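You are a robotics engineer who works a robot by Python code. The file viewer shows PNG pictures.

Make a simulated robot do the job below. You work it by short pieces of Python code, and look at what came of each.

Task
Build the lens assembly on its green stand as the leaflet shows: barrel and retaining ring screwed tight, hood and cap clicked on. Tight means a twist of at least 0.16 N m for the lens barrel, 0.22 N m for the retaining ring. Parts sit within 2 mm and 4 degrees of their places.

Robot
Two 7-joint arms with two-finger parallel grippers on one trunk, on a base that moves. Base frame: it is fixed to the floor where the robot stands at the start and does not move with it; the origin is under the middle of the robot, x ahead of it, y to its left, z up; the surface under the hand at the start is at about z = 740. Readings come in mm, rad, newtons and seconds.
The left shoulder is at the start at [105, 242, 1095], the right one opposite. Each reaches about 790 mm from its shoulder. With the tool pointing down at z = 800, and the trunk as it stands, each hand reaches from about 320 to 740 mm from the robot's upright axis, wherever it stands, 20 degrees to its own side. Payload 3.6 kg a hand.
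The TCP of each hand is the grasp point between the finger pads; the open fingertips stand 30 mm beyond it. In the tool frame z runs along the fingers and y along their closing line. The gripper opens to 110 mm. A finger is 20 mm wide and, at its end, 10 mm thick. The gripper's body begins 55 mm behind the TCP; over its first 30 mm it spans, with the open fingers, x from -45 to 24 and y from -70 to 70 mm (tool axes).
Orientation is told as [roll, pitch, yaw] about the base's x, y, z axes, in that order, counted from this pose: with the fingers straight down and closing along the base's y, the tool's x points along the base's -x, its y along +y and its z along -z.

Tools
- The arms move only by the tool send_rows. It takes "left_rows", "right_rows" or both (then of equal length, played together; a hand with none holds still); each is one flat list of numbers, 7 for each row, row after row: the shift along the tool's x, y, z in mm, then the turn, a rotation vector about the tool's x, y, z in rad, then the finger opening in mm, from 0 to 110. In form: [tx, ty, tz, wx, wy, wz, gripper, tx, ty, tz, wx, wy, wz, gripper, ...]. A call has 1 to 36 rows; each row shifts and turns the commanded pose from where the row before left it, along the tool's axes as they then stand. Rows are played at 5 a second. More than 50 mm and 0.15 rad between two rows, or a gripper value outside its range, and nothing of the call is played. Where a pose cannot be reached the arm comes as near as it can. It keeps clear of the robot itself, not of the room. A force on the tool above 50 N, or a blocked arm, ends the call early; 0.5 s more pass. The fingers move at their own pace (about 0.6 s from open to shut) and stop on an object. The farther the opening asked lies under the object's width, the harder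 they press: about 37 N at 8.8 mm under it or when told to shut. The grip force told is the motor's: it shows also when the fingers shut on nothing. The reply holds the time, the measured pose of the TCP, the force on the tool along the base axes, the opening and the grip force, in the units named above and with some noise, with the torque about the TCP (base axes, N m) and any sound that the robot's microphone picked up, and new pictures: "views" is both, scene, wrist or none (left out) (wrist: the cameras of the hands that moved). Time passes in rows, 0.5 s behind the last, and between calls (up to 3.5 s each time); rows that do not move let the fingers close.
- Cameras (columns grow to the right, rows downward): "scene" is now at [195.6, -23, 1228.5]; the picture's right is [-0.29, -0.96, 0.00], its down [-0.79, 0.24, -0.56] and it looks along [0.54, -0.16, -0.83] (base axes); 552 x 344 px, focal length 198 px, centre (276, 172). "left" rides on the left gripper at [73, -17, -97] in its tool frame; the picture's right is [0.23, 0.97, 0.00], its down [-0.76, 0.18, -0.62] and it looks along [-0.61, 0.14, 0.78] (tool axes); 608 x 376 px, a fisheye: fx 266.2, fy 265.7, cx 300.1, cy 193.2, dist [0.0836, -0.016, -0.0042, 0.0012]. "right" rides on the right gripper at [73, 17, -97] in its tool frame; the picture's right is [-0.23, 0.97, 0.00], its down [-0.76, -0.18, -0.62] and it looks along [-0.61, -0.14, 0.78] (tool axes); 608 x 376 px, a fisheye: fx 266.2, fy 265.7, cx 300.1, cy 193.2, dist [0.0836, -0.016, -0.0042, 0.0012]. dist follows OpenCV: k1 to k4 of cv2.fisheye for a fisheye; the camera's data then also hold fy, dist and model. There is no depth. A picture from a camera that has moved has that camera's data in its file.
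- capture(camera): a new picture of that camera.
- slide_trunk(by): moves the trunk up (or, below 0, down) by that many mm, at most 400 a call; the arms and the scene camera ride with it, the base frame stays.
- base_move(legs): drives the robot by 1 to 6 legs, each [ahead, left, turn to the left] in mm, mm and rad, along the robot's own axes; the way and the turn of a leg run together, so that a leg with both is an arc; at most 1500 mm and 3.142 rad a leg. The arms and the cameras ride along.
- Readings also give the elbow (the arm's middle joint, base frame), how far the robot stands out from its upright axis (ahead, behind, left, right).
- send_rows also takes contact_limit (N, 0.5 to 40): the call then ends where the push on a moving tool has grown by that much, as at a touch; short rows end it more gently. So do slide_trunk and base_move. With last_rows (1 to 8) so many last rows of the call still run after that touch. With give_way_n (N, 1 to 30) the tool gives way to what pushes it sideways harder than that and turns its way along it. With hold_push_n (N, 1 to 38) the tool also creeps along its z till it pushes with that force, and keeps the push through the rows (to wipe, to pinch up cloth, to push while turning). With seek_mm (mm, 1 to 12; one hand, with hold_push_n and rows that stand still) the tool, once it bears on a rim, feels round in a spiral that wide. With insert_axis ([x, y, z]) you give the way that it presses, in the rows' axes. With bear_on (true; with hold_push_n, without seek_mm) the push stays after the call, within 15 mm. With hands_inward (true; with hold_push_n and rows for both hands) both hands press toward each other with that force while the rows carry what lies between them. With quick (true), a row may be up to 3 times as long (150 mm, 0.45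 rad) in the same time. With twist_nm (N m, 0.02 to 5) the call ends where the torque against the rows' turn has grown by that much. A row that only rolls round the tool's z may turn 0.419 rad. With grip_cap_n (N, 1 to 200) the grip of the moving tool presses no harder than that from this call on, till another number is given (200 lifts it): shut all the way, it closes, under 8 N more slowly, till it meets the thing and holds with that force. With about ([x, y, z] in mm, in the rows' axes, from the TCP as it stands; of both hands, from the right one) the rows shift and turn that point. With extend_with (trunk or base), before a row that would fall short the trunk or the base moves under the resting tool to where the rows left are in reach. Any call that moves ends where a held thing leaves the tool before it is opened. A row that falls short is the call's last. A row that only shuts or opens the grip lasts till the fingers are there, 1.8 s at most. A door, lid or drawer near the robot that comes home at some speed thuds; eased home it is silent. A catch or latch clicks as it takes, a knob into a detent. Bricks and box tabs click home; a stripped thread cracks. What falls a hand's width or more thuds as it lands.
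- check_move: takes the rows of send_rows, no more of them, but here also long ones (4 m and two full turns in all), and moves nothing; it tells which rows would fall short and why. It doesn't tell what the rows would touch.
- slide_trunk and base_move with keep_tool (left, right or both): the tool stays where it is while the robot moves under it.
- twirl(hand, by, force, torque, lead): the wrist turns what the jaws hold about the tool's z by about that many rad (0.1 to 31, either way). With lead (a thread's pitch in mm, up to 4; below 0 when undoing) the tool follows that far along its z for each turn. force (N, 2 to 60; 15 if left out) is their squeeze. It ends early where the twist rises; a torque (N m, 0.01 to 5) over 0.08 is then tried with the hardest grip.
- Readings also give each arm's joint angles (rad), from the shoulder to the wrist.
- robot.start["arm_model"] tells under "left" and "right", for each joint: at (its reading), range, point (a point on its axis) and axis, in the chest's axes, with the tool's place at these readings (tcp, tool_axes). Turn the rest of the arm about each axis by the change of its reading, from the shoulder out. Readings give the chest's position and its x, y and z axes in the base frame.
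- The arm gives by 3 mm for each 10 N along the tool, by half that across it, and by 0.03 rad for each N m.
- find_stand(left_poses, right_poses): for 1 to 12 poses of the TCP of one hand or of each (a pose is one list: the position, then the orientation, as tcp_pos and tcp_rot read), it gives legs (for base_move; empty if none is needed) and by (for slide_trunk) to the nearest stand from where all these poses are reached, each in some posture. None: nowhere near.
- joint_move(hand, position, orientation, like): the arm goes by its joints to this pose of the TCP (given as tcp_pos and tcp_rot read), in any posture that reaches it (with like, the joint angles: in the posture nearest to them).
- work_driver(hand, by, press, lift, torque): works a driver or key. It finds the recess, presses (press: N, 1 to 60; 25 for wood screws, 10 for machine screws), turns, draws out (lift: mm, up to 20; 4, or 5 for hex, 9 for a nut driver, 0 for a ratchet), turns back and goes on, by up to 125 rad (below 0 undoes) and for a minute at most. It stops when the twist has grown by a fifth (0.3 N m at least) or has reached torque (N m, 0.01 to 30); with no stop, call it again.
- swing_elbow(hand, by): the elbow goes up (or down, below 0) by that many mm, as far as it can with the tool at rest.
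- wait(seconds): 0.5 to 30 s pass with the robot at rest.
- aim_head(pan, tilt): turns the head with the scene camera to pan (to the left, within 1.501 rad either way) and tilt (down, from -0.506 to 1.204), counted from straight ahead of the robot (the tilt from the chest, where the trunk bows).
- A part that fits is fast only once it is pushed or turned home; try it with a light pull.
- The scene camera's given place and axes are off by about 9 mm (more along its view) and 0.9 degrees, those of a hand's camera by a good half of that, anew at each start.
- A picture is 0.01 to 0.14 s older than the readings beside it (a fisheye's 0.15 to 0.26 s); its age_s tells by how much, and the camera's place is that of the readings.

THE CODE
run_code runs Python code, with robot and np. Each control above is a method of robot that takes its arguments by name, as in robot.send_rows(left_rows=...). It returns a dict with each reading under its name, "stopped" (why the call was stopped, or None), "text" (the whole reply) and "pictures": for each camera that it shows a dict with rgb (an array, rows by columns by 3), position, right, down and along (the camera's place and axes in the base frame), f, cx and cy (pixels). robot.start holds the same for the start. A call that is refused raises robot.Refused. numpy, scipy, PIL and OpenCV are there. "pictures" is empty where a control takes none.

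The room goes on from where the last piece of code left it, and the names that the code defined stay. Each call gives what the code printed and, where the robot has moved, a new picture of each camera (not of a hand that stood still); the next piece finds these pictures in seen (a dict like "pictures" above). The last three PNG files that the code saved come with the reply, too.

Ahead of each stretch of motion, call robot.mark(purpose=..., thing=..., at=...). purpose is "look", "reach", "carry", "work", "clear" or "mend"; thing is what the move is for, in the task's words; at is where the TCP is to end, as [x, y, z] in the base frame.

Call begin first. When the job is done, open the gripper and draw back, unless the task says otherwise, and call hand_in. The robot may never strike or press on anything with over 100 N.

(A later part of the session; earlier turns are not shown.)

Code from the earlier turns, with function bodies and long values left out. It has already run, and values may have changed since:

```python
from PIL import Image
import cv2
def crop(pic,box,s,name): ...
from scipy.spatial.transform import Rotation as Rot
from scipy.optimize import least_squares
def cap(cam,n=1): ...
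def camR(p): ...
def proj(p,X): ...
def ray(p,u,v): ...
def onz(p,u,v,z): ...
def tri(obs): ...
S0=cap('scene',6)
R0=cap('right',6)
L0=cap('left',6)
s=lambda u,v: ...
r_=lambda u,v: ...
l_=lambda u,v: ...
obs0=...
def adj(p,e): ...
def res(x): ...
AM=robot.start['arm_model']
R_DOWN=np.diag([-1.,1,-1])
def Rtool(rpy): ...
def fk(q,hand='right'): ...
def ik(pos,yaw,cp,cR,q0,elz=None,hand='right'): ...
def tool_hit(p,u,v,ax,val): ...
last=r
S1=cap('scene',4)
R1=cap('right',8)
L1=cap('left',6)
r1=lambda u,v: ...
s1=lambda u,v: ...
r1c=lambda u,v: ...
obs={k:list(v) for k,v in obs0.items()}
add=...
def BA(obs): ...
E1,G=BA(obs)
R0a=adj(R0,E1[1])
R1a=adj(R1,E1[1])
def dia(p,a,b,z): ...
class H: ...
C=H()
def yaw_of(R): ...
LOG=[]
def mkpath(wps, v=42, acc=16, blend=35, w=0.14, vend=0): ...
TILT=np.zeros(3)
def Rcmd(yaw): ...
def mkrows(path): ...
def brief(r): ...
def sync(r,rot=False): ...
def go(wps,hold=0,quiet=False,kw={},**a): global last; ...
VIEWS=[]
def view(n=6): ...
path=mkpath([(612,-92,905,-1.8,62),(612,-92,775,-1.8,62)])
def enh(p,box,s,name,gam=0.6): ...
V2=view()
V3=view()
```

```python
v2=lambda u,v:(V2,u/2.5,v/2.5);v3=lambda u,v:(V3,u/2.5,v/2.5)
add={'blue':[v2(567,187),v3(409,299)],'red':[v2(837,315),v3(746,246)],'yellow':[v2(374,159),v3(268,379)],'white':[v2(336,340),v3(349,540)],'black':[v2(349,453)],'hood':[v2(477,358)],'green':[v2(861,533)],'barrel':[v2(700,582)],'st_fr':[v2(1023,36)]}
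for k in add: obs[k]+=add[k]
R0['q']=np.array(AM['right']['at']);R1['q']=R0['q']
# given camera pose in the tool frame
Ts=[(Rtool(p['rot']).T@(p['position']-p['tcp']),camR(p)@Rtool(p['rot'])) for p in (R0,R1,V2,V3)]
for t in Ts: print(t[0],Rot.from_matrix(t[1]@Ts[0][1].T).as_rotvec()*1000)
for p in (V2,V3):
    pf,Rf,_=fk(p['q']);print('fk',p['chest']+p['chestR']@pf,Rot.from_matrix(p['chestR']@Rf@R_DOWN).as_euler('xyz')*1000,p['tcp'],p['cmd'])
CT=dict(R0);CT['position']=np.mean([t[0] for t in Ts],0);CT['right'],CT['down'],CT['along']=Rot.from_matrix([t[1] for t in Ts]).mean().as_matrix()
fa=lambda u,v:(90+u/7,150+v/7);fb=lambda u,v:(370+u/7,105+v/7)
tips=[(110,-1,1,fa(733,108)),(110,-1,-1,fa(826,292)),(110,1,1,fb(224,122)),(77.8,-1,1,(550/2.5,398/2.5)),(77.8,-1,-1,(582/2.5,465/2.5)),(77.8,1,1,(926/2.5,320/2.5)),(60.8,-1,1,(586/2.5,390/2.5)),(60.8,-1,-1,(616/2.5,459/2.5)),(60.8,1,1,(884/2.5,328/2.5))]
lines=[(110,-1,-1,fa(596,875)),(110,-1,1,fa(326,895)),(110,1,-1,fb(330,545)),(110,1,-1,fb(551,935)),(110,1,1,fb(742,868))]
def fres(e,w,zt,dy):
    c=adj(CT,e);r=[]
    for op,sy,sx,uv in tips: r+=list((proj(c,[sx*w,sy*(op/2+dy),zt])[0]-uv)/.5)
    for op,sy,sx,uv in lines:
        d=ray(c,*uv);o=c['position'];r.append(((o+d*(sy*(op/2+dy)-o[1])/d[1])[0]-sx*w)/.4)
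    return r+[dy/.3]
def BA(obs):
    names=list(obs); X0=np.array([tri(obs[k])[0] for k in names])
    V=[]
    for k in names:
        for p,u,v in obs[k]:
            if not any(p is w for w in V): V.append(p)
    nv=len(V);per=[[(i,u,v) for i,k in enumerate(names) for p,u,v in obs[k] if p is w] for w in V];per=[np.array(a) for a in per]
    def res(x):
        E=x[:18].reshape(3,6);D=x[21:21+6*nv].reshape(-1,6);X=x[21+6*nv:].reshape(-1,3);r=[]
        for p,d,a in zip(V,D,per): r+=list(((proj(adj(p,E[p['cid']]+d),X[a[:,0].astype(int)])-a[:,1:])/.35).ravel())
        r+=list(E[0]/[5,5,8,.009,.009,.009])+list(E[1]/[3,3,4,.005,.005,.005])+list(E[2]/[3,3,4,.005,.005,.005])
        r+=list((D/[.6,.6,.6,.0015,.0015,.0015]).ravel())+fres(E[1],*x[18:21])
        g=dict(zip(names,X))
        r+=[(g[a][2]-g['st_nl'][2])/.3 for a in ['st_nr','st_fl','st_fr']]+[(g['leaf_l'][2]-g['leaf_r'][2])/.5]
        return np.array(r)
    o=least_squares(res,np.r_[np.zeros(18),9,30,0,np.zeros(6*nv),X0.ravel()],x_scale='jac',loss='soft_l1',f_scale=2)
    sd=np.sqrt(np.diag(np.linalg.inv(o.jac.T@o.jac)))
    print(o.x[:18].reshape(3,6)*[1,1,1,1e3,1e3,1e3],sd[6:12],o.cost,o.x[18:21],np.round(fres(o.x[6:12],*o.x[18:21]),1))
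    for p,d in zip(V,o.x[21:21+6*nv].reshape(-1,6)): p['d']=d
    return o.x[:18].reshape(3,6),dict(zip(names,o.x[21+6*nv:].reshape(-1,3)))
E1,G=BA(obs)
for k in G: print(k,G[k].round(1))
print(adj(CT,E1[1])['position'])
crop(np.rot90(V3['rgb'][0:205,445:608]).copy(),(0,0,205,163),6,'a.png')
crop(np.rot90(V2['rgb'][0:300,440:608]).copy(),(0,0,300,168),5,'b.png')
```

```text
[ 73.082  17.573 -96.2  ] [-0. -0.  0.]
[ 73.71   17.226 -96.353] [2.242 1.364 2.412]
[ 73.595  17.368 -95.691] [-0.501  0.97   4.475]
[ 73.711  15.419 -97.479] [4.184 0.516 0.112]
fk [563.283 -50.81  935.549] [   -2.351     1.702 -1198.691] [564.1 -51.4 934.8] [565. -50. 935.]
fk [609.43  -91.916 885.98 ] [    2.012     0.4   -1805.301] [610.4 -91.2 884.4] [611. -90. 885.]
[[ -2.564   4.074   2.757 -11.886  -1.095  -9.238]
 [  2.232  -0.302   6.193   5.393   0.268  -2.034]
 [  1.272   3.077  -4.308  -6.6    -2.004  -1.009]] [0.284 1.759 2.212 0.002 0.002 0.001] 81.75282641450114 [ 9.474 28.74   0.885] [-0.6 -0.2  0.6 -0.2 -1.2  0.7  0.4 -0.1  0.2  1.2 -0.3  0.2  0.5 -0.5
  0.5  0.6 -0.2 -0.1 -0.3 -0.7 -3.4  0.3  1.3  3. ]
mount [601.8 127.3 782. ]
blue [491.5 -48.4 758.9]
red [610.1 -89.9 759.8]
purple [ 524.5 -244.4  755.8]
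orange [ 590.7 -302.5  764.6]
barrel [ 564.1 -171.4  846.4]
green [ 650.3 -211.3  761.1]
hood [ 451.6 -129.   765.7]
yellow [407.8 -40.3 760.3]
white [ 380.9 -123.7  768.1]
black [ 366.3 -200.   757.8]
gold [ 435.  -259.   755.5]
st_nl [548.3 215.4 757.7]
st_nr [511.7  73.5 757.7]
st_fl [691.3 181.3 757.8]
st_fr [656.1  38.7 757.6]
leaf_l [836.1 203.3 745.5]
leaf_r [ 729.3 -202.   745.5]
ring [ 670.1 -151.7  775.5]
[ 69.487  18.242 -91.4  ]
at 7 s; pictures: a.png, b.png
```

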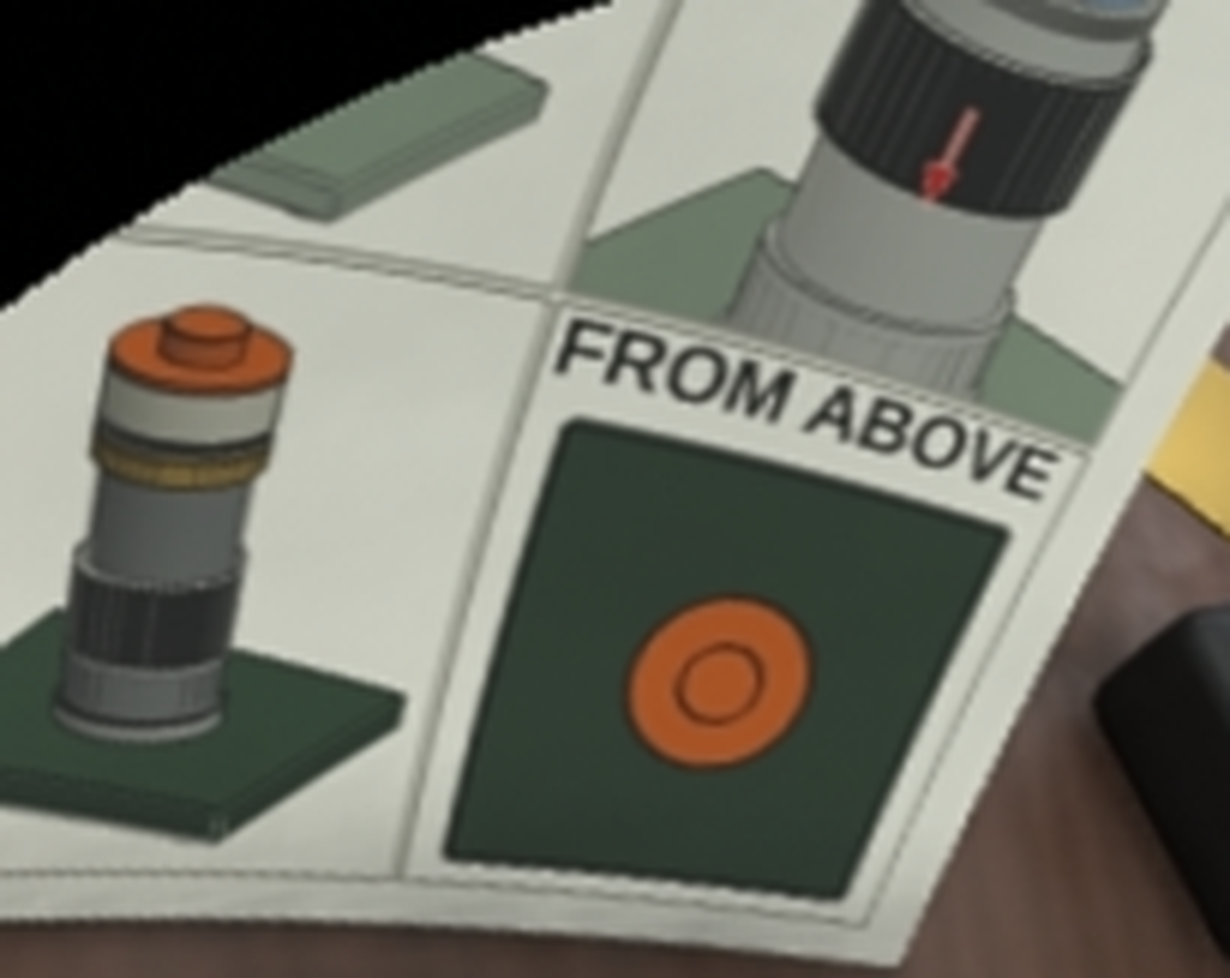

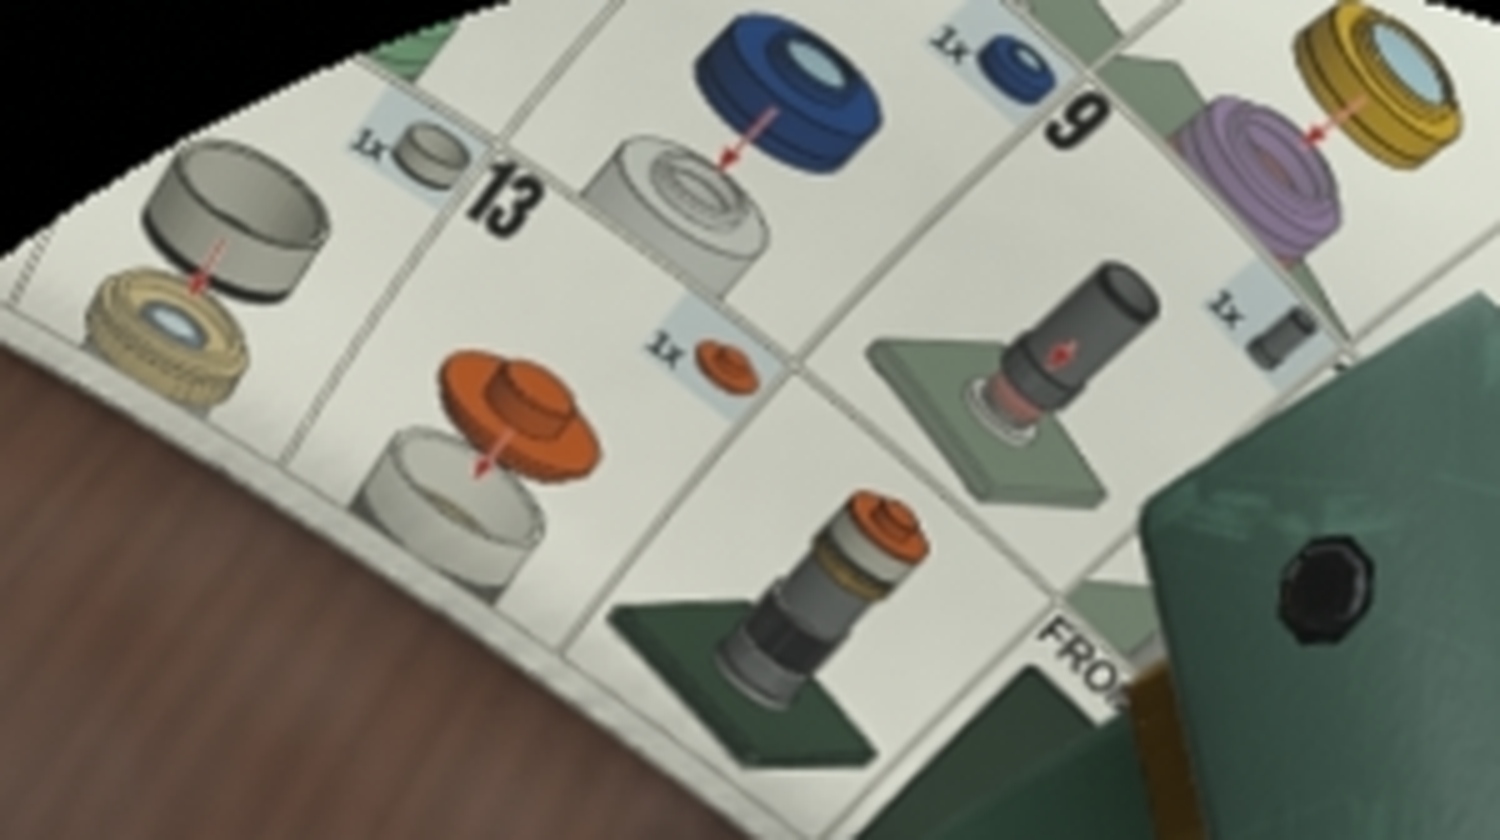

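```python
from scipy.ndimage import map_coordinates, gaussian_filter
from scipy.spatial import ConvexHull
from PIL import ImageDraw
V2['open']=76.;V3['open']=60.;R0['open']=R1['open']=110.
CAL=H();CAL.e=E1[1].copy();CAL.fs=1.
def cal(p,e=None,d=None,fs=None):
    q=adj(p,(CAL.e if e is None else e)+(p.get('d',np.zeros(6)) if d is None else d));fs=CAL.fs if fs is None else fs
    q['f']=p['f']*fs;q['fy']=p['fy']*fs;return q
CT.pop('d',None)
def handmask(op):
    m=np.zeros((376,608),np.uint8);c=cal(CT)
    cv2.fillPoly(m,[np.array([(50,376),(97,278),(200,272),(300,262),(400,247),(508,224),(555,290),(590,376)])],1)
    for sy in (-1,1):
        for (z0,z1,t,w) in [(-55,5,19,10.5),(0,31,12,10.5),(-55,-44,19,15)]:
            X=[(x,sy*(op/2+y),z) for x in (-w,w) for y in (-.5,t) for z in (z0,z1)]
            cv2.fillConvexPoly(m,cv2.convexHull(np.round(proj(c,X)-.5).astype(np.int32)),1)
    return cv2.dilate(m,np.ones((5,5),np.uint8))
TH=np.linspace(0,2*np.pi,90,endpoint=False)
def circ(x,y,z,r,th=TH): return np.c_[x+r*np.cos(th),y+r*np.sin(th),np.full(len(th),z)]
# part: xy and circles [r,z,kind]; kind s: on the outline, f: full circle
ZT=741.
PT={}
def mkpart(k,cs): PT[k]={'xy':G[k][:2].copy(),'c':[list(c) for c in cs]}
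mkpart('red',[(22,ZT,'s'),(22,755,'s'),(16,760,'f')]);mkpart('yellow',[(22,ZT,'s'),(22,755,'s'),(13,760,'f')])
mkpart('blue',[(22,ZT,'s'),(22,754,'s'),(9.5,759,'f')]);mkpart('green',[(22,ZT,'s'),(22,756,'s'),(10.5,761,'f')])
mkpart('purple',[(22,ZT,'s'),(22,751,'s')]);mkpart('black',[(22,ZT,'s'),(22,752,'s')]);mkpart('white',[(22,ZT,'n'),(22,763,'f')])
mkpart('barrel',[(29,ZT,'s'),(25,846,'n'),(23,846,'f')]);mkpart('hood',[(30,ZT,'n'),(30,766,'s')]);mkpart('ring',[(31,ZT,'s'),(31,775,'s')])
mkpart('gold',[(30,ZT,'s'),(30,752,'s')]);mkpart('orange',[(30,748,'s'),(30,751,'s')])
def hullof(c,P):
    uv=np.vstack([proj(c,circ(*P['xy'],z,r)) for r,z,_ in P['c']]);return cv2.convexHull(uv.astype(np.float32))
def edge_search(im,uv,nrm,w):
    t=np.arange(-w-.5,w+.51,.25);S=uv[:,None,:]+t[None,:,None]*nrm[:,None,:]-.5
    val=np.stack([map_coordinates(im[...,ch],[S[...,1],S[...,0]],order=3,prefilter=False,mode='nearest') for ch in range(3)],-1)
    g=np.linalg.norm(val[:,2:]-val[:,:-2],axis=2)*2;t=t[1:-1];i=g.argmax(1);ok=(i>0)&(i<len(t)-1);i=np.clip(i,1,len(t)-2);n=np.arange(len(i))
    a,b,c=g[n,i-1],g[n,i],g[n,i+1];off=t[i]+.25*.5*(a-c)/(a-2*b+c-1e-9)
    return off,b,ok
def find_edges(p,c,P,others=(),w=2.,gmin=10,extra=None):
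    if 'mask' not in p: p['mask']=handmask(p['open'])
    im=p['rgb'].astype(float);Hh=hullof(c,P);out=[];m=p['mask'].copy()
    d0=np.linalg.norm(P['xy']-c['position'][:2])
    for Q in others:
        mm=np.zeros_like(m);hq=hullof(c,Q)
        if np.abs(hq).max()<1500: cv2.fillConvexPoly(mm,np.round(hq-.5).astype(np.int32),1);m|=cv2.dilate(mm,np.ones((5,5),np.uint8))
    if extra is not None: m|=extra
    for j,(r,z,kind) in enumerate(P['c']):
        if kind=='n': continue
        uv=proj(c,circ(*P['xy'],z,r));tg=np.roll(uv,-1,0)-np.roll(uv,1,0);nr=np.c_[tg[:,1],-tg[:,0]];nr/=np.linalg.norm(nr,axis=1)[:,None]
        ok=(uv[:,0]>3)&(uv[:,0]<604)&(uv[:,1]>3)&(uv[:,1]<372)&(np.hypot(uv[:,0]-300,uv[:,1]-193)<300)
        ok[ok]&=m[uv[ok,1].astype(int),uv[ok,0].astype(int)]==0
        if kind=='s': ok&=np.array([cv2.pointPolygonTest(Hh,(float(a),float(b)),True)<.05 for a,b in uv])
        if kind=='near': ok&=(np.c_[np.cos(TH),np.sin(TH)]@(c['position'][:2]-P['xy']))>r
        if ok.sum()<3: continue
        off,g,o2=edge_search(im,uv[ok],nr[ok],w);o2&=g>gmin
        if o2.sum(): out.append((j,TH[ok][o2],(uv[ok]+off[:,None]*nr[ok])[o2],nr[ok][o2]))
    return out
def overlay(p,c,parts,box,s,name,gam=.8,pts=None):
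    im=Image.fromarray((255*(p['rgb']/255.)**gam).astype(np.uint8)).crop(box);im=im.resize((int(im.width*s),int(im.height*s)),Image.BICUBIC);d=ImageDraw.Draw(im)
    for P in parts:
        for (r,z,_),col in zip(P['c'],['cyan','magenta','lime','yellow','red','blue']*2):
            for u,v in (proj(c,circ(*P['xy'],z,r,TH[::2]))-box[:2])*s: d.ellipse([u-1,v-1,u+1,v+1],fill=col)
    if pts is not None:
        for u,v in (np.array(pts)-box[:2])*s: d.ellipse([u-1.5,v-1.5,u+1.5,v+1.5],fill='white')
    if name: im.save(name)
    return im
for p in (R0,R1,V2,V3): p['parts']=list(PT)
CV=[R0,R1,V2,V3]
tips=[(76 if abs(a-77.8)<.1 else 60 if abs(a-60.8)<.1 else a,b,c,d) for a,b,c,d in tips]
CAL.fg=np.array([9.5,29,.5])
def EBA(views,w=2,usef=1.,sf=1e-4,verbose=True):
    global ZT
    Es=[]
    for vi,p in enumerate(views):
        c=cal(p)
        for k in p['parts']:
            for j,th,uv,nr in find_edges(p,c,PT[k],[PT[o] for o in p['parts'] if o!=k],w,extra=p.get('held')): Es.append((vi,k,j,th,uv,nr))
    x0=list(CAL.e)+[CAL.fs]+list(CAL.fg)+[ZT];sg=[];ix={}
    for p in views: x0+=list(p.get('d',np.zeros(6)))
    n0=len(x0);ks=[k for k in PT if any(k in p['parts'] for p in views)]
    for k in ks:
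        P=PT[k];ix[k]=len(x0);x0+=list(P['xy'])
        for j,(r,z,_) in enumerate(P['c']):
            if j==1 and abs(r-P['c'][0][0])<1e-6: ix[k,j,'r']=ix[k,0,'r']
            else: ix[k,j,'r']=len(x0);x0.append(r)
            if abs(z-ZT)<1e-6: ix[k,j,'z']=10
            else: ix[k,j,'z']=len(x0);x0.append(z)
    x0=np.array(x0,float);A=[]
    for vi in range(len(views)):
        e=[a for a in Es if a[0]==vi];rep=lambda f:np.concatenate([np.full(len(a[3]),f(a)) for a in e])
        A.append((rep(lambda a:ix[a[1]]),rep(lambda a:ix[a[1],a[2],'r']),rep(lambda a:ix[a[1],a[2],'z']),np.concatenate([a[3] for a in e]),np.vstack([a[4] for a in e]),np.vstack([a[5] for a in e])))
    def er(x):
        out=[]
        for vi,(p,(i,ir,iz,th,uv,nr)) in enumerate(zip(views,A)):
            c=cal(p,x[:6],x[11+6*vi:17+6*vi],x[6]);out.append(((proj(c,np.c_[x[i]+x[ir]*np.cos(th),x[i+1]+x[ir]*np.sin(th),x[iz]])-uv)*nr).sum(1))
        return out
    def res(x):
        f0=CT['f'],CT['fy'];CT['f']*=x[6];CT['fy']*=x[6];fr=np.array(fres(x[:6],*x[7:10]))*usef;fr[-1]*=.3;CT['f'],CT['fy']=f0
        return np.r_[np.concatenate(er(x))/.5,x[:6]/[3,3,5,.006,.006,.006],(x[6]-1)/sf,fr,(x[11:n0].reshape(-1,6)/[.5,.5,.5,.0015,.0015,.0015]).ravel(),(x[n0:]-x0[n0:])/5]
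    o=least_squares(res,x0,x_scale='jac',loss=lambda z:np.where(np.arange(len(z))<sum(len(a[0]) for a in A),[np.log1p(z),1/(1+z),-1/(1+z)**2*0],[z,np.ones_like(z),0*z]),max_nfev=25);x=o.x
    CAL.e=x[:6];CAL.fs=x[6];CAL.fg=x[7:10];ZT=x[10]
    for vi,p in enumerate(views): p['d']=x[11+6*vi:17+6*vi]
    for k in ks:
        P=PT[k];P['xy']=x[ix[k]:ix[k]+2].copy()
        for j,cj in enumerate(P['c']): cj[0]=x[ix[k,j,'r']];cj[1]=x[ix[k,j,'z']]
    if verbose:
        sd=np.sqrt(np.diag(np.linalg.pinv(o.jac.T@o.jac)))
        print('e',x[:6]*[1,1,1,1e3,1e3,1e3],'sd',sd[:6]*[1,1,1,1e3,1e3,1e3],'fs',round(x[6],4),'fg',x[7:10],'ZT',round(ZT,1),round(sd[10],1),'med',[round(float(np.median(abs(a))),2) for a in er(x)],'cost',round(o.cost))
        print('cam in tool',cal(CT)['position'])
def showparts(ks=None):
    for k in ks or PT: print(k,PT[k]['xy'].round(1),[(round(float(r),1),round(float(z),1)) for r,z,_ in PT[k]['c']])
EBA(CV,3,verbose=False);EBA(CV,2,verbose=False);EBA(CV,1.5,usef=.01);showparts(['red']);EBA(CV,1.5,sf=.02);showparts(['red']);EBA(CV,1.5);showparts()
for p in CV: print(p['d']*[1,1,1,1e3,1e3,1e3])
overlay(V2,cal(V2),PT.values(),(110,30,400,270),5,'a.png');overlay(V3,cal(V3),PT.values(),(80,50,440,280),4,'b.png');
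```

```text
e [ 0.929 -1.234  4.189  7.552  2.071 -5.468] sd [0.651 0.819 1.319 0.983 1.932 2.33 ] fs 1.0 fg [10.048 31.117  2.374] ZT 743.9 1.2 med [0.1, 0.12, 0.13, 0.14] cost 571
cam in tool [ 71.71   17.424 -92.386]
red [609.1 -88.5] [(22.0, 743.9), (22.0, 756.8), (15.0, 759.4)]
e [ 2.202 -0.844  3.683  7.475  0.869 -3.244] sd [0.219 0.807 1.143 0.962 1.362 1.259] fs 1.0011 fg [ 9.808 30.878  2.505] ZT 744.2 1.2 med [0.1, 0.12, 0.13, 0.13] cost 573
cam in tool [ 71.43   18.667 -93.024]
red [609.9 -88.5] [(22.0, 744.2), (22.0, 757.1), (15.0, 759.6)]
e [ 2.198 -0.645  3.59   7.373  0.943 -3.284] sd [0.218 0.807 1.127 0.949 1.354 1.259] fs 1.0 fg [ 9.806 30.523  2.492] ZT 744.4 1.2 med [0.1, 0.13, 0.13, 0.14] cost 555
cam in tool [ 71.336  18.64  -93.221]
red [610.  -88.5] [(22.0, 744.4), (22.0, 757.4), (15.0, 759.9)]
yellow [406.5 -39.3] [(21.9, 744.4), (21.9, 757.9), (13.2, 762.7)]
blue [490.9 -47. ] [(22.1, 744.4), (22.1, 757.9), (9.2, 758.7)]
green [ 650.7 -211.5] [(21.9, 744.4), (21.9, 757.3), (10.7, 759.5)]
purple [ 524.7 -245.2] [(22.1, 744.4), (22.1, 753.5)]
black [ 364.9 -200.2] [(21.8, 744.4), (21.8, 753.5)]
white [ 379.3 -123.4] [(21.9, 744.4), (21.9, 764.0)]
barrel [ 563.7 -171.3] [(29.1, 744.4), (25.0, 846.0), (22.4, 848.5)]
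hood [ 450.6 -126.7] [(28.3, 744.4), (28.3, 766.7)]
ring [ 669.5 -150.6] [(29.8, 744.4), (29.8, 778.9)]
gold [ 434.2 -259.9] [(30.2, 744.4), (30.2, 752.3)]
orange [ 591.9 -305.3] [(29.5, 748.0), (29.5, 753.0)]
[-0.213 -0.409  0.192 -1.402 -3.333  1.093]
[-0.426  0.899 -0.15   1.189 -1.499  5.225]
[-0.04   0.016 -0.173 -0.485 -0.715  3.496]
[ -0.468  -0.655   0.062   1.734   3.058 -10.47 ]
at 7 s; pictures: a.png, b.png
```

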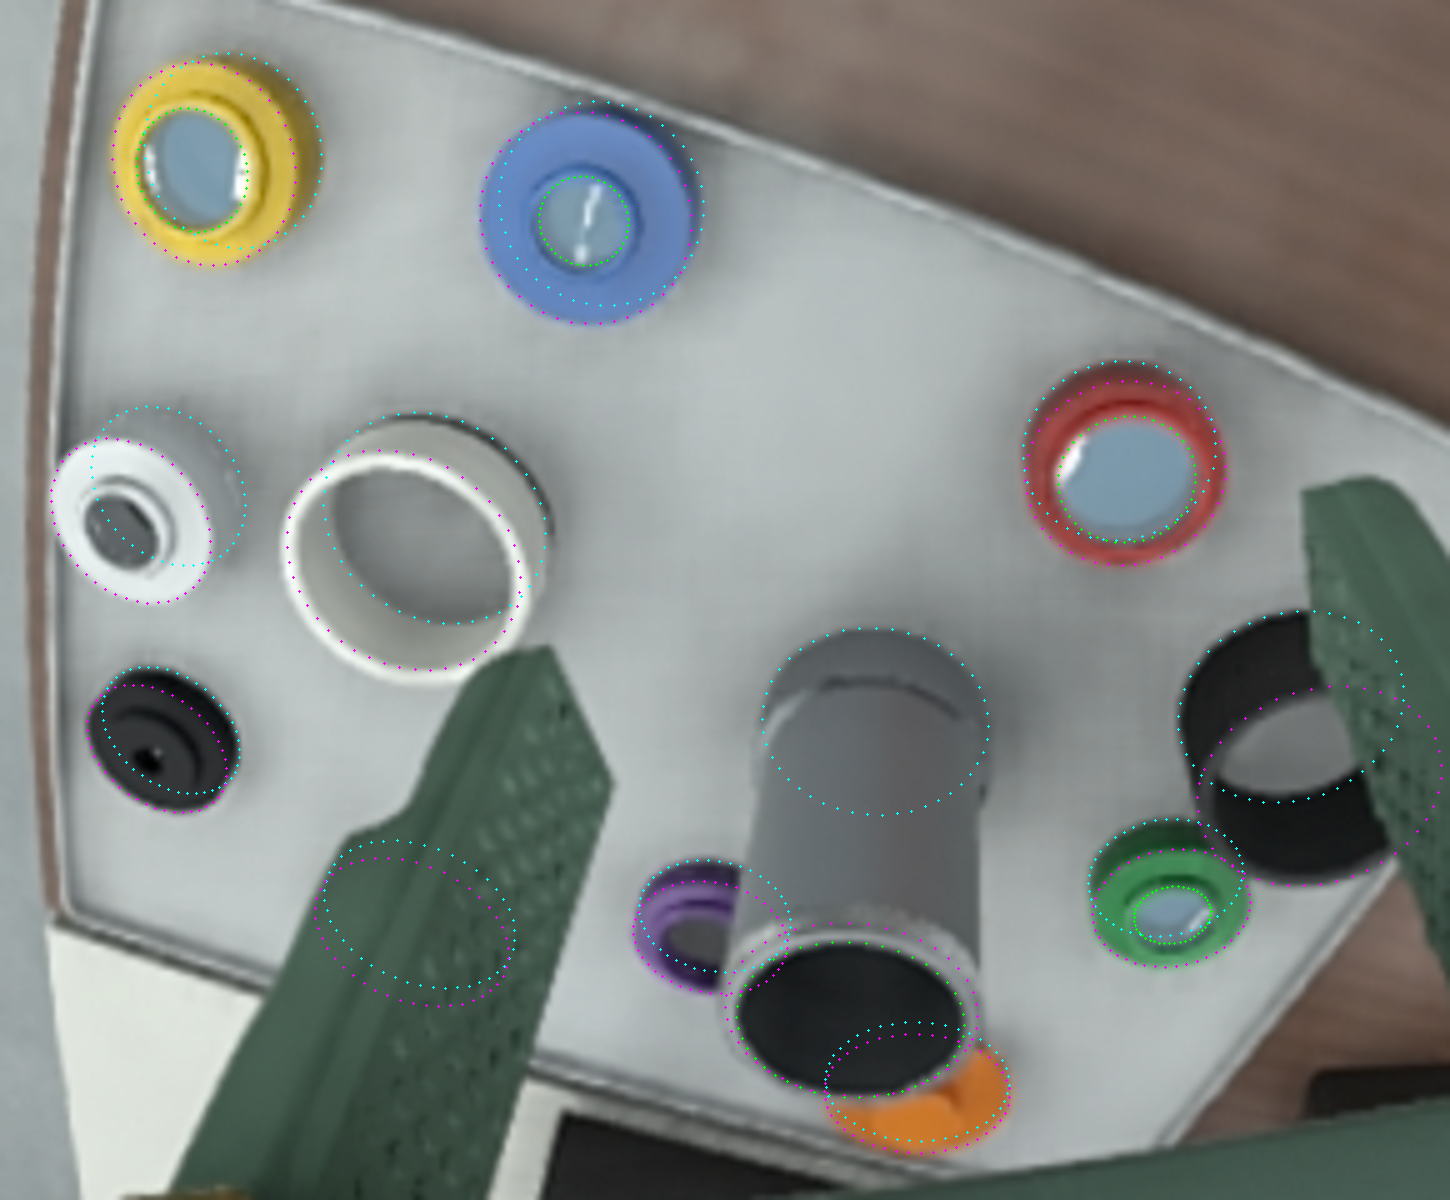

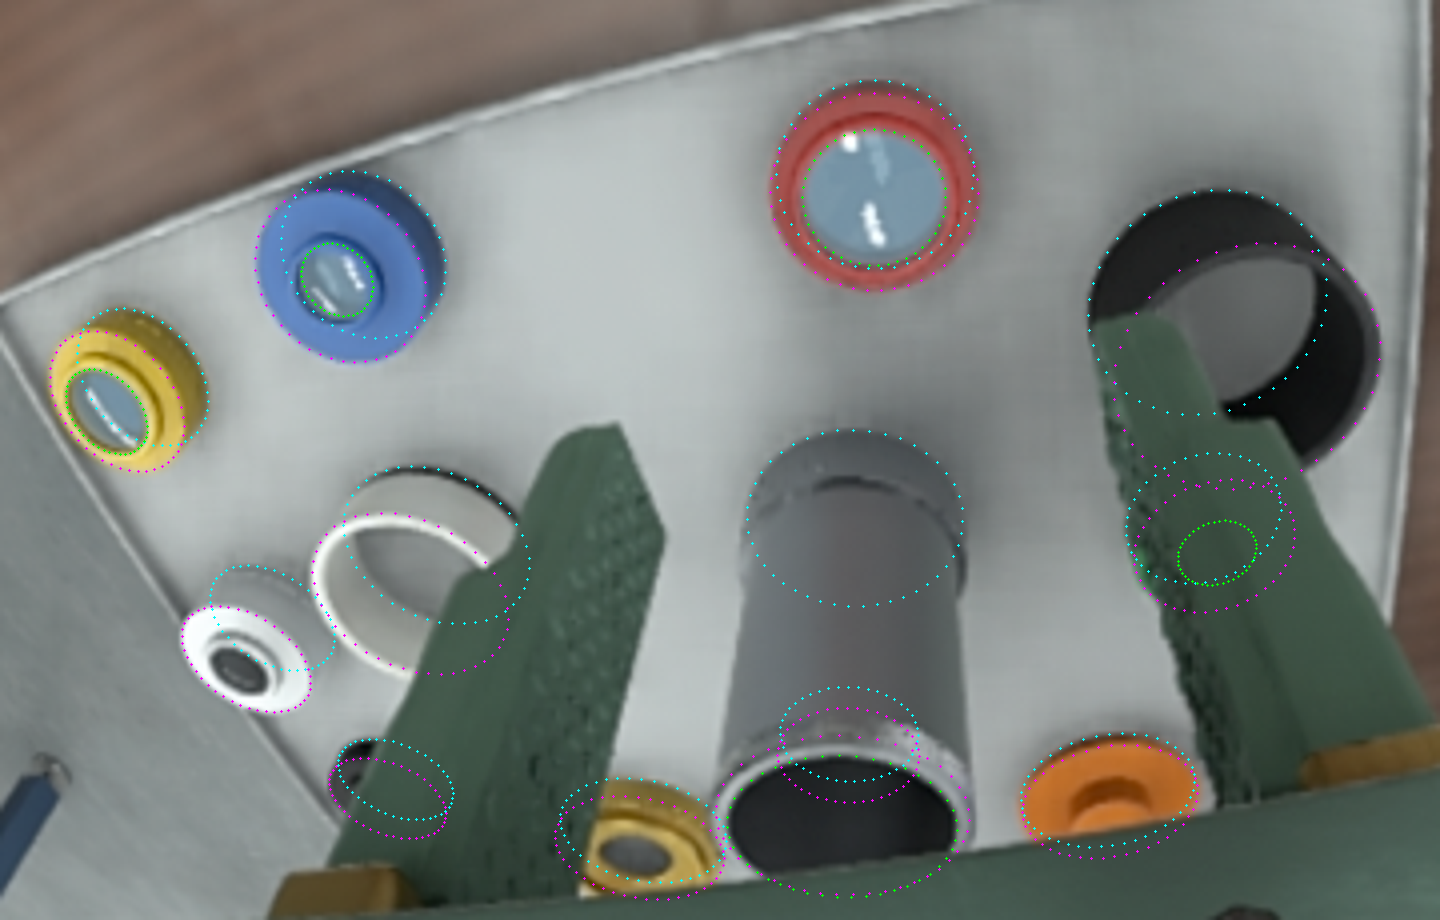

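```python
V4=view(8);print(V4['age_s'],V3['age_s'],V4['position'],V3['position'],camR(V4)-camR(V3))
d=np.abs(V4['rgb'].astype(float)-V3['rgb']);print(d.mean(),d.max())
crop(np.clip(d*8,0,255).astype(np.uint8),(0,0,608,376),2,'a.png')
r=robot.capture(camera='right');print(r['taken'],r['text'])
```

```text
0.197 0.197 [642.3 -23.3 982.1] [642.3 -23.3 982.1] [[0. 0. 0.]
 [0. 0. 0.]
 [0. 0. 0.]]
0.7048280608435984 3.0
 taken
at 7 s; pictures: a.png
```

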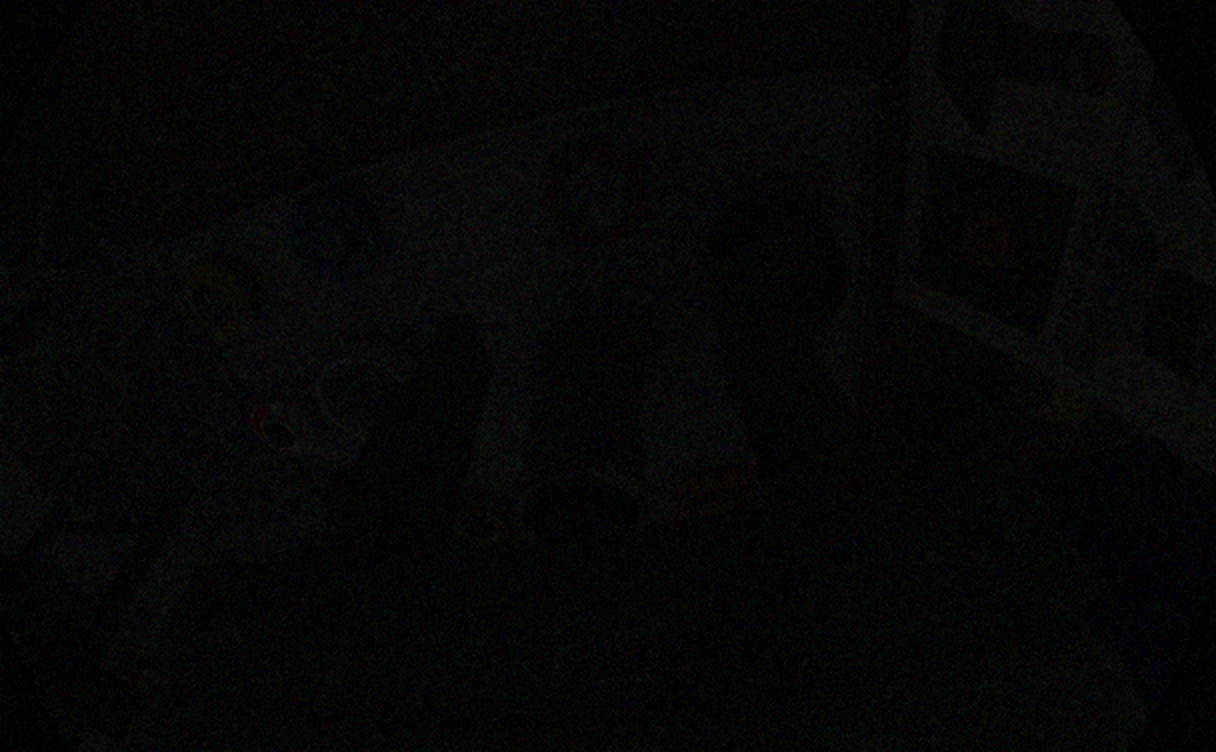

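```python
def rest(t=.5,quiet=False):
    global last
    last=robot.wait(seconds=t);LOG.append((C.p.copy(),C.yaw,{k:v for k,v in last.items() if k!='pictures'}))
    if not quiet: brief(last)
    return last
rest();V4=view(8);print(V4['age_s'],V4['position'],V3['position'],Rot.from_matrix(camR(V4)@camR(V3).T).as_rotvec()*1e3)
d=np.abs(V4['rgb'].astype(float)-V3['rgb']);print(d.mean(),d.max())
crop(np.clip(d*4,0,255).astype(np.uint8),(0,0,608,376),2,'a.png')
```

```text
t 7.9 stop None tcp [610.6, -91.0, 884.3] [0.0, 0.003, -1.801] cmd [611. -90. 885.] -1.8 
  F [0.3, 0.0, -0.7] M [-0.02, 0.0, 0.01] open 60.8 0.1 q [1.621, 0.915, -1.361, 1.59, -2.346, 1.997, -1.342] el [362.9, -243.4, 1061.6] chest [135.8, 228.1, 1099.9]
  >> right_mean force: [0.06, 0.1, -0.12]
0.209 [642.3 -23.1 982. ] [642.3 -23.3 982.1] [ 0.134 -1.167  0.647]
6.206372188783128 200.0
at 8 s; pictures: scene, a.png
```

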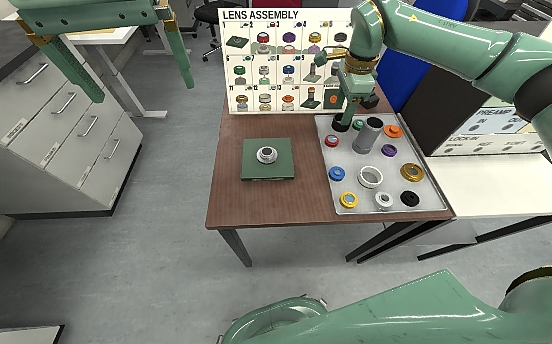

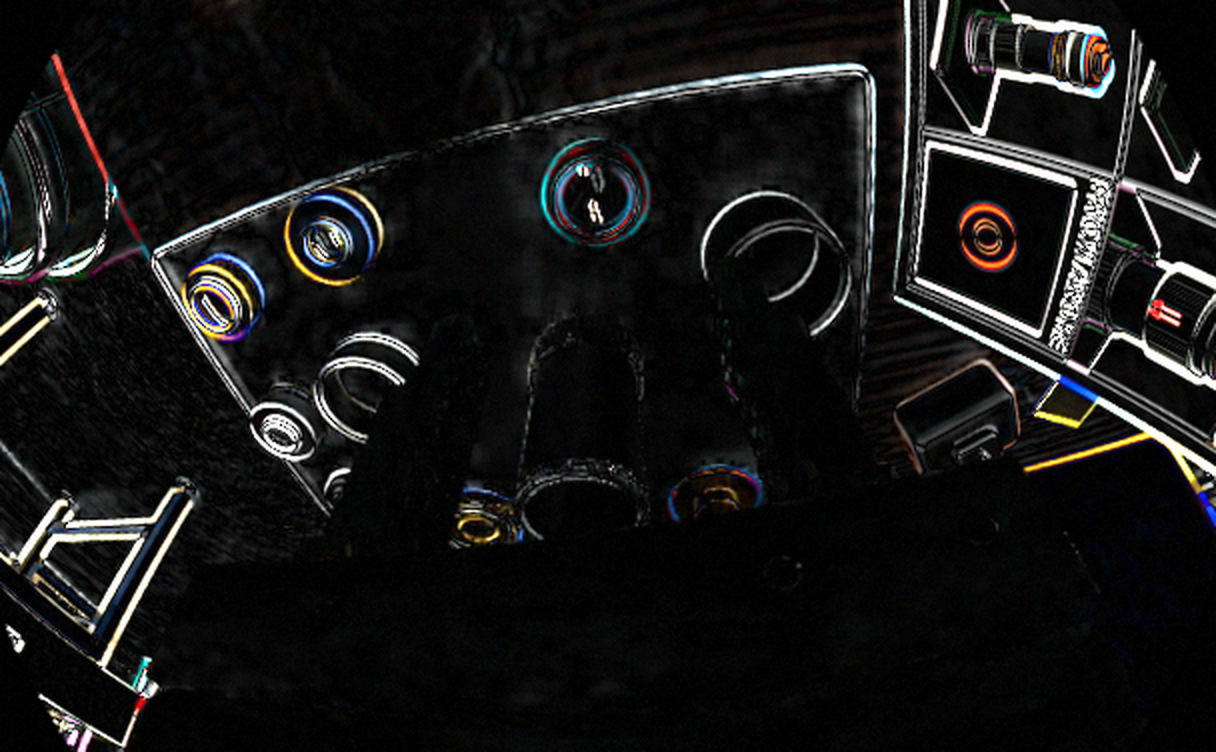

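```python
V2['open']=77.8;V3['open']=V4['open']=60.8
tips=[(77.8 if a==76 else 60.8 if a==60 else a,b,c,d) for a,b,c,d in tips]
V4['parts']=list(PT);V2['sg']=V3['sg']=6;R1['sg']=2.5;R0['sg']=2
def EBA(views,w=2,usef=1.,sf=1e-4,verbose=True):
    global ZT
    Es=[]
    for vi,p in enumerate(views):
        c=cal(p)
        for k in p['parts']:
            for j,th,uv,nr in find_edges(p,c,PT[k],[PT[o] for o in p['parts'] if o!=k],w,extra=p.get('held')): Es.append((vi,k,j,th,uv,nr))
    x0=list(CAL.e)+[CAL.fs]+list(CAL.fg)+[ZT];ix={}
    for p in views: x0+=list(p.get('d',np.zeros(6)))
    n0=len(x0);ks=[k for k in PT if any(k in p['parts'] for p in views)]
    for k in ks:
        P=PT[k];ix[k]=len(x0);x0+=list(P['xy'])
        for j,(r,z,_) in enumerate(P['c']):
            if j==1 and abs(r-P['c'][0][0])<1e-6: ix[k,j,'r']=ix[k,0,'r']
            else: ix[k,j,'r']=len(x0);x0.append(r)
            if abs(z-ZT)<1e-6: ix[k,j,'z']=10
            else: ix[k,j,'z']=len(x0);x0.append(z)
    x0=np.array(x0,float);A=[];SG=np.array([p.get('sg',1) for p in views])[:,None]*[.4,.4,.4,.0012,.0012,.0012]
    for vi in range(len(views)):
        e=[a for a in Es if a[0]==vi];rep=lambda f:np.concatenate([np.full(len(a[3]),f(a)) for a in e])
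        A.append((rep(lambda a:ix[a[1]]),rep(lambda a:ix[a[1],a[2],'r']),rep(lambda a:ix[a[1],a[2],'z']),np.concatenate([a[3] for a in e]),np.vstack([a[4] for a in e]),np.vstack([a[5] for a in e])))
    def er(x):
        out=[]
        for vi,(p,(i,ir,iz,th,uv,nr)) in enumerate(zip(views,A)):
            c=cal(p,x[:6],x[11+6*vi:17+6*vi],x[6]);out.append(((proj(c,np.c_[x[i]+x[ir]*np.cos(th),x[i+1]+x[ir]*np.sin(th),x[iz]])-uv)*nr).sum(1))
        return out
    def res(x):
        f0=CT['f'],CT['fy'];CT['f']*=x[6];CT['fy']*=x[6];fr=np.array(fres(x[:6],*x[7:10]))*usef;fr[-1]*=.3;CT['f'],CT['fy']=f0
        return np.r_[np.concatenate(er(x))/.5,x[:6]/[3,3,5,.006,.006,.006],(x[6]-1)/sf,fr,(x[11:n0].reshape(-1,6)/SG).ravel(),(x[n0:]-x0[n0:])/5]
    ne=sum(len(a[0]) for a in A)
    o=least_squares(res,x0,x_scale='jac',loss=lambda z:np.where(np.arange(len(z))<ne,[np.log1p(z),1/(1+z),0*z],[z,np.ones_like(z),0*z]),max_nfev=15);x=o.x
    CAL.e=x[:6];CAL.fs=x[6];CAL.fg=x[7:10];Zo=ZT;ZT=x[10]
    for k in PT:
        for cj in PT[k]['c']:
            if abs(cj[1]-Zo)<1e-6: cj[1]=ZT
    for vi,p in enumerate(views): p['d']=x[11+6*vi:17+6*vi]
    for k in ks:
        P=PT[k];P['xy']=x[ix[k]:ix[k]+2].copy()
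        for j,cj in enumerate(P['c']): cj[0]=x[ix[k,j,'r']];cj[1]=x[ix[k,j,'z']]
    if verbose:
        sd=np.sqrt(np.diag(np.linalg.pinv(o.jac.T@o.jac)))
        print('e',x[:6]*[1,1,1,1e3,1e3,1e3],'sd',sd[:6]*[1,1,1,1e3,1e3,1e3],'fs',round(x[6],4),'fg',x[7:10],'ZT',round(ZT,1),round(sd[10],1),'med',[round(float(np.median(abs(a))),2) for a in er(x)],'cost',round(o.cost))
        print('cam in tool',cal(CT)['position'])
PT['hood']['c']=[[30,ZT,'s'],[30,768,'f']];PT['hood']['xy']=np.array([450.8,-128.])
CV=[R0,R1,V2,V4]
EBA(CV,3,verbose=False);EBA(CV,2,verbose=False);EBA(CV,1.5,usef=.01);showparts(['red']);EBA(CV,1.2);showparts()
for p in CV: print(p['d']*[1,1,1,1e3,1e3,1e3])
p=V4;print(Rtool(p['rot']).T@(p['position']-p['tcp']))
```

```text
e [ 1.512 -0.659  4.078  8.797  1.841 -3.943] sd [0.853 0.856 1.526 1.269 2.554 3.084] fs 1.0 fg [ 9.838 30.747  2.053] ZT 745.3 1.2 med [0.11, 0.13, 0.13, 0.14] cost 571
cam in tool [ 71.207  17.906 -92.831]
red [609.  -87.7] [(21.9, 745.3), (21.9, 758.3), (15.0, 760.9)]
e [ 2.068 -0.308  5.257  8.492  1.567 -2.625] sd [0.251 0.832 1.171 1.201 1.63  1.38 ] fs 1.0 fg [ 9.607 29.837  1.446] ZT 745.5 1.2 med [0.1, 0.13, 0.13, 0.13] cost 489
cam in tool [ 70.097  18.217 -92.128]
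red [609.1 -88.4] [(21.8, 745.5), (21.8, 758.5), (14.9, 761.0)]
yellow [406.8 -40.1] [(21.7, 745.5), (21.7, 759.4), (13.1, 764.0)]
blue [490.7 -47.7] [(21.9, 745.5), (21.9, 759.2), (9.5, 759.6)]
green [ 649.9 -210.7] [(21.8, 745.5), (21.8, 758.3), (10.6, 760.5)]
purple [ 524.7 -244.4] [(22.0, 745.5), (22.0, 754.6)]
black [ 365.8 -200. ] [(21.6, 745.5), (21.6, 754.8)]
white [ 379.9 -123.7] [(21.8, 745.5), (21.8, 765.2)]
barrel [ 563.4 -171. ] [(29.0, 745.5), (25.0, 846.0), (22.3, 849.0)]
hood [ 451.4 -128.5] [(26.3, 745.5), (26.3, 768.7)]
ring [ 668.5 -150.1] [(29.7, 745.5), (29.7, 779.8)]
gold [ 434.5 -259.1] [(29.8, 745.5), (29.8, 755.2)]
orange [ 591.6 -304. ] [(29.4, 749.2), (29.4, 754.0)]
[ 0.246 -0.574  0.062 -2.248 -2.447 -0.948]
[-1.774  1.126 -0.667  1.894  0.119  3.859]
[-0.669  0.045 -0.9   -1.026 -0.326  0.665]
[-0.03  -0.269 -0.029  0.936 -0.221 -0.646]
[ 73.635  15.371 -97.48 ]
at 8 s; pictures: none, as the robot has not moved
```

```python
def tcp_cam(p):
    R=camR(p).T@camR(CT);return p['position']-R@CT['position'],R
def fused(p):
    # camera pose from TCP reading and camera reading together
    pc,Rc=tcp_cam(p);pf,Rf,_=fk(p['q']);R=Rot.from_matrix([Rc,Rtool(p['rot'])]+([p['chestR']@Rf] if 'chestR' in p else [])).mean().as_matrix()
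    return (pc+p['tcp'])/2,R
def cam_at(t,R):
    c=cal(CT);q=dict(c);q['position']=t+R@c['position'];q['right'],q['down'],q['along']=camR(c)@R.T;return q
import copy
def fitpart(p,c,P,free='xy',ws=(4,2.5,1.5,1.2),others=(),extra=None,gmin=10):
    P=copy.deepcopy(P)
    for w in ws:
        Es=find_edges(p,c,P,others,w,gmin,extra)
        def mk(x):
            Q={'xy':P['xy']+x[:2],'c':[[r+(x[3+2*j] if 'r' in free else 0),z+(x[2] if 'z' in free else 0)+(x[4+2*j] if 'h' in free else 0),k] for j,(r,z,k) in enumerate(P['c'])]};return Q
        def res(x):
            Q=mk(x);return np.r_[np.concatenate([((proj(c,circ(*Q['xy'],Q['c'][j][1],Q['c'][j][0],th))-uv)*nr).sum(1) for j,th,uv,nr in Es]),x*.02]
        o=least_squares(res,np.zeros(3+2*len(P['c'])),loss='cauchy',f_scale=.3*w);P=mk(o.x)
    P['med']=round(float(np.median(abs(o.fun[:-len(o.x)]))),2);P['n']=len(o.fun)-len(o.x);P['pts']=np.vstack([e[2] for e in Es]);return P
def pp(n,P): print(n,P['xy'].round(2),[(round(float(r),1),round(float(z),1)) for r,z,_ in P['c']],'med',P.get('med'),'n',P.get('n'))
go([(611,-87.8,796,-1.8,60)],hold=2)
V5=view();t,R=fused(V5);print(t,tcp_cam(V5)[0],Rot.from_matrix(R@R_DOWN).as_euler('xyz'))
c=cam_at(t,R)
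for fr in ('xy','xyz'): P=fitpart(V5,c,PT['red'],fr);pp(fr,P)
overlay(V5,c,[P],(160,70,460,280),4,'a.png');
```

```text
t 9.5 stop None tcp [610.2, -90.4, 796.4] [-0.001, -0.001, -1.801] cmd [611.  -87.8 796. ] -1.8 
  F [0.3, -0.2, 0.6] M [0.0, 0.0, -0.02] open 60.8 0.1 q [1.407, 0.871, -1.319, 1.522, -2.389, 1.81, -1.281] el [361.9, -235.8, 1012.6] chest [135.6, 227.7, 1100.6]
  >> right_mean force: [0.09, 0.13, 0.07]
  >> right joints allow a turn about the tool's z of: [4.538, -1.92]
[609.661 -89.736 796.692] [609.121 -89.072 796.984] [-0.001 -0.001 -1.802]
xy [610.39 -89.62] [(21.8, 745.5), (21.8, 758.5), (14.9, 761.0)] med 0.29 n 179
xyz [610.74 -88.96] [(21.8, 746.6), (21.8, 759.5), (14.9, 762.1)] med 0.23 n 174
at 10 s; pictures: scene, right, a.png
```

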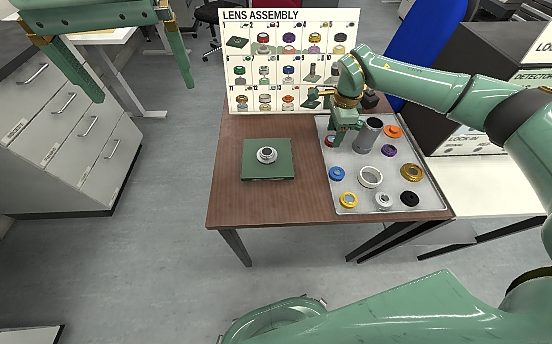

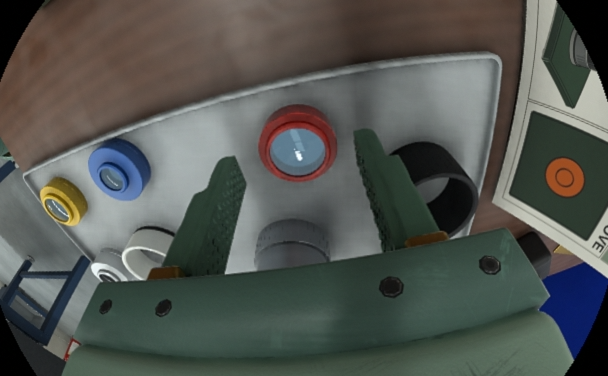

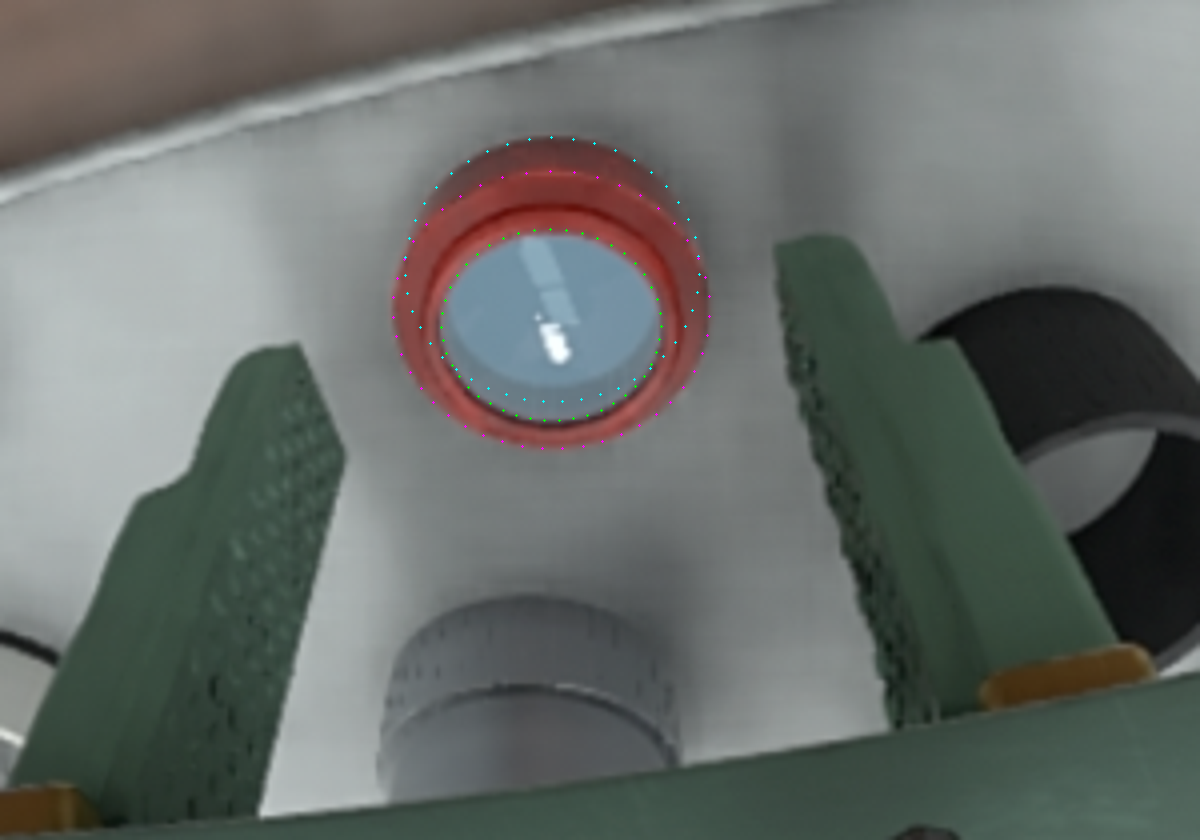

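```python
for k in ('red','yellow','blue','green'): PT[k]['c']=PT[k]['c'][:2]
V5['parts']=['red','yellow','blue','ring']
for p in CV: p['parts']=[k for k in PT if k!='hood']
def fuse_into(p):
    if 'raw' in p: return
    t,R=fused(p);p['raw']=(p['position'].copy(),camR(p));p['t']=t;p['R']=R;p['tc']=tcp_cam(p)[0]
    p['position']=t+R@CT['position'];p['right'],p['down'],p['along']=camR(CT)@R.T
for p in (R0,V4,V5): fuse_into(p)
CV=[R0,R1,V2,V4,V5]
EBA(CV,3,verbose=False);EBA(CV,2,verbose=False);EBA(CV,1.2);showparts()
for p in CV: print(p['d']*[1,1,1,1e3,1e3,1e3])
c=cam_at(V5['t'],V5['R'])
for fr in ('xy','xyz'): P=fitpart(V5,c,PT['red'],fr);pp(fr,P);print(P['xy']-V5['t'][:2])
```

```text
e [ 2.267  0.442  4.517  7.718  0.118 -2.421] sd [0.233 0.906 1.195 1.147 1.494 1.363] fs 1.0 fg [ 9.583 28.364  1.325] ZT 746.4 1.4 med [0.09, 0.11, 0.1, 0.1, 0.12] cost 241
cam in tool [ 69.93   18.383 -93.174]
red [610.1 -88.9] [(21.8, 746.4), (21.8, 759.7)]
yellow [407.7 -40.5] [(21.7, 746.4), (21.7, 760.0)]
blue [491.5 -48.3] [(21.9, 746.4), (21.9, 759.8)]
green [ 650.9 -211.5] [(21.8, 746.4), (21.8, 759.1)]
purple [ 525.5 -245.1] [(22.0, 746.4), (22.0, 755.4)]
black [ 366.5 -200.5] [(21.7, 746.4), (21.7, 755.4)]
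white [ 380.7 -124.1] [(21.8, 746.4), (21.8, 765.9)]
barrel [ 564.2 -171.5] [(29.0, 746.4), (25.0, 846.0), (22.3, 849.8)]
hood [ 451.4 -128.5] [(26.3, 746.4), (26.3, 768.7)]
ring [ 669.3 -150.6] [(29.6, 746.4), (29.6, 781.1)]
gold [ 435.3 -259.8] [(29.9, 746.4), (29.9, 755.1)]
orange [ 592.5 -304.7] [(29.4, 750.0), (29.4, 754.9)]
[-0.041 -0.423  0.382 -1.895 -0.82   0.595]
[-1.848  1.274 -0.309  1.675  0.766  3.459]
[-0.093  0.193 -0.658 -0.796  1.159  1.231]
[ 0.119  0.054 -0.142  0.546  0.735  0.402]
[-0.284 -0.301  0.022  0.196 -1.94  -1.314]
xy [610.48 -89.48] [(21.8, 746.4), (21.8, 759.7)] med 0.17 n 87
[0.815 0.261]
xyz [610.61 -89.24] [(21.8, 746.9), (21.8, 760.2)] med 0.08 n 87
[0.945 0.496]
at 10 s; pictures: none, as the robot has not moved
```

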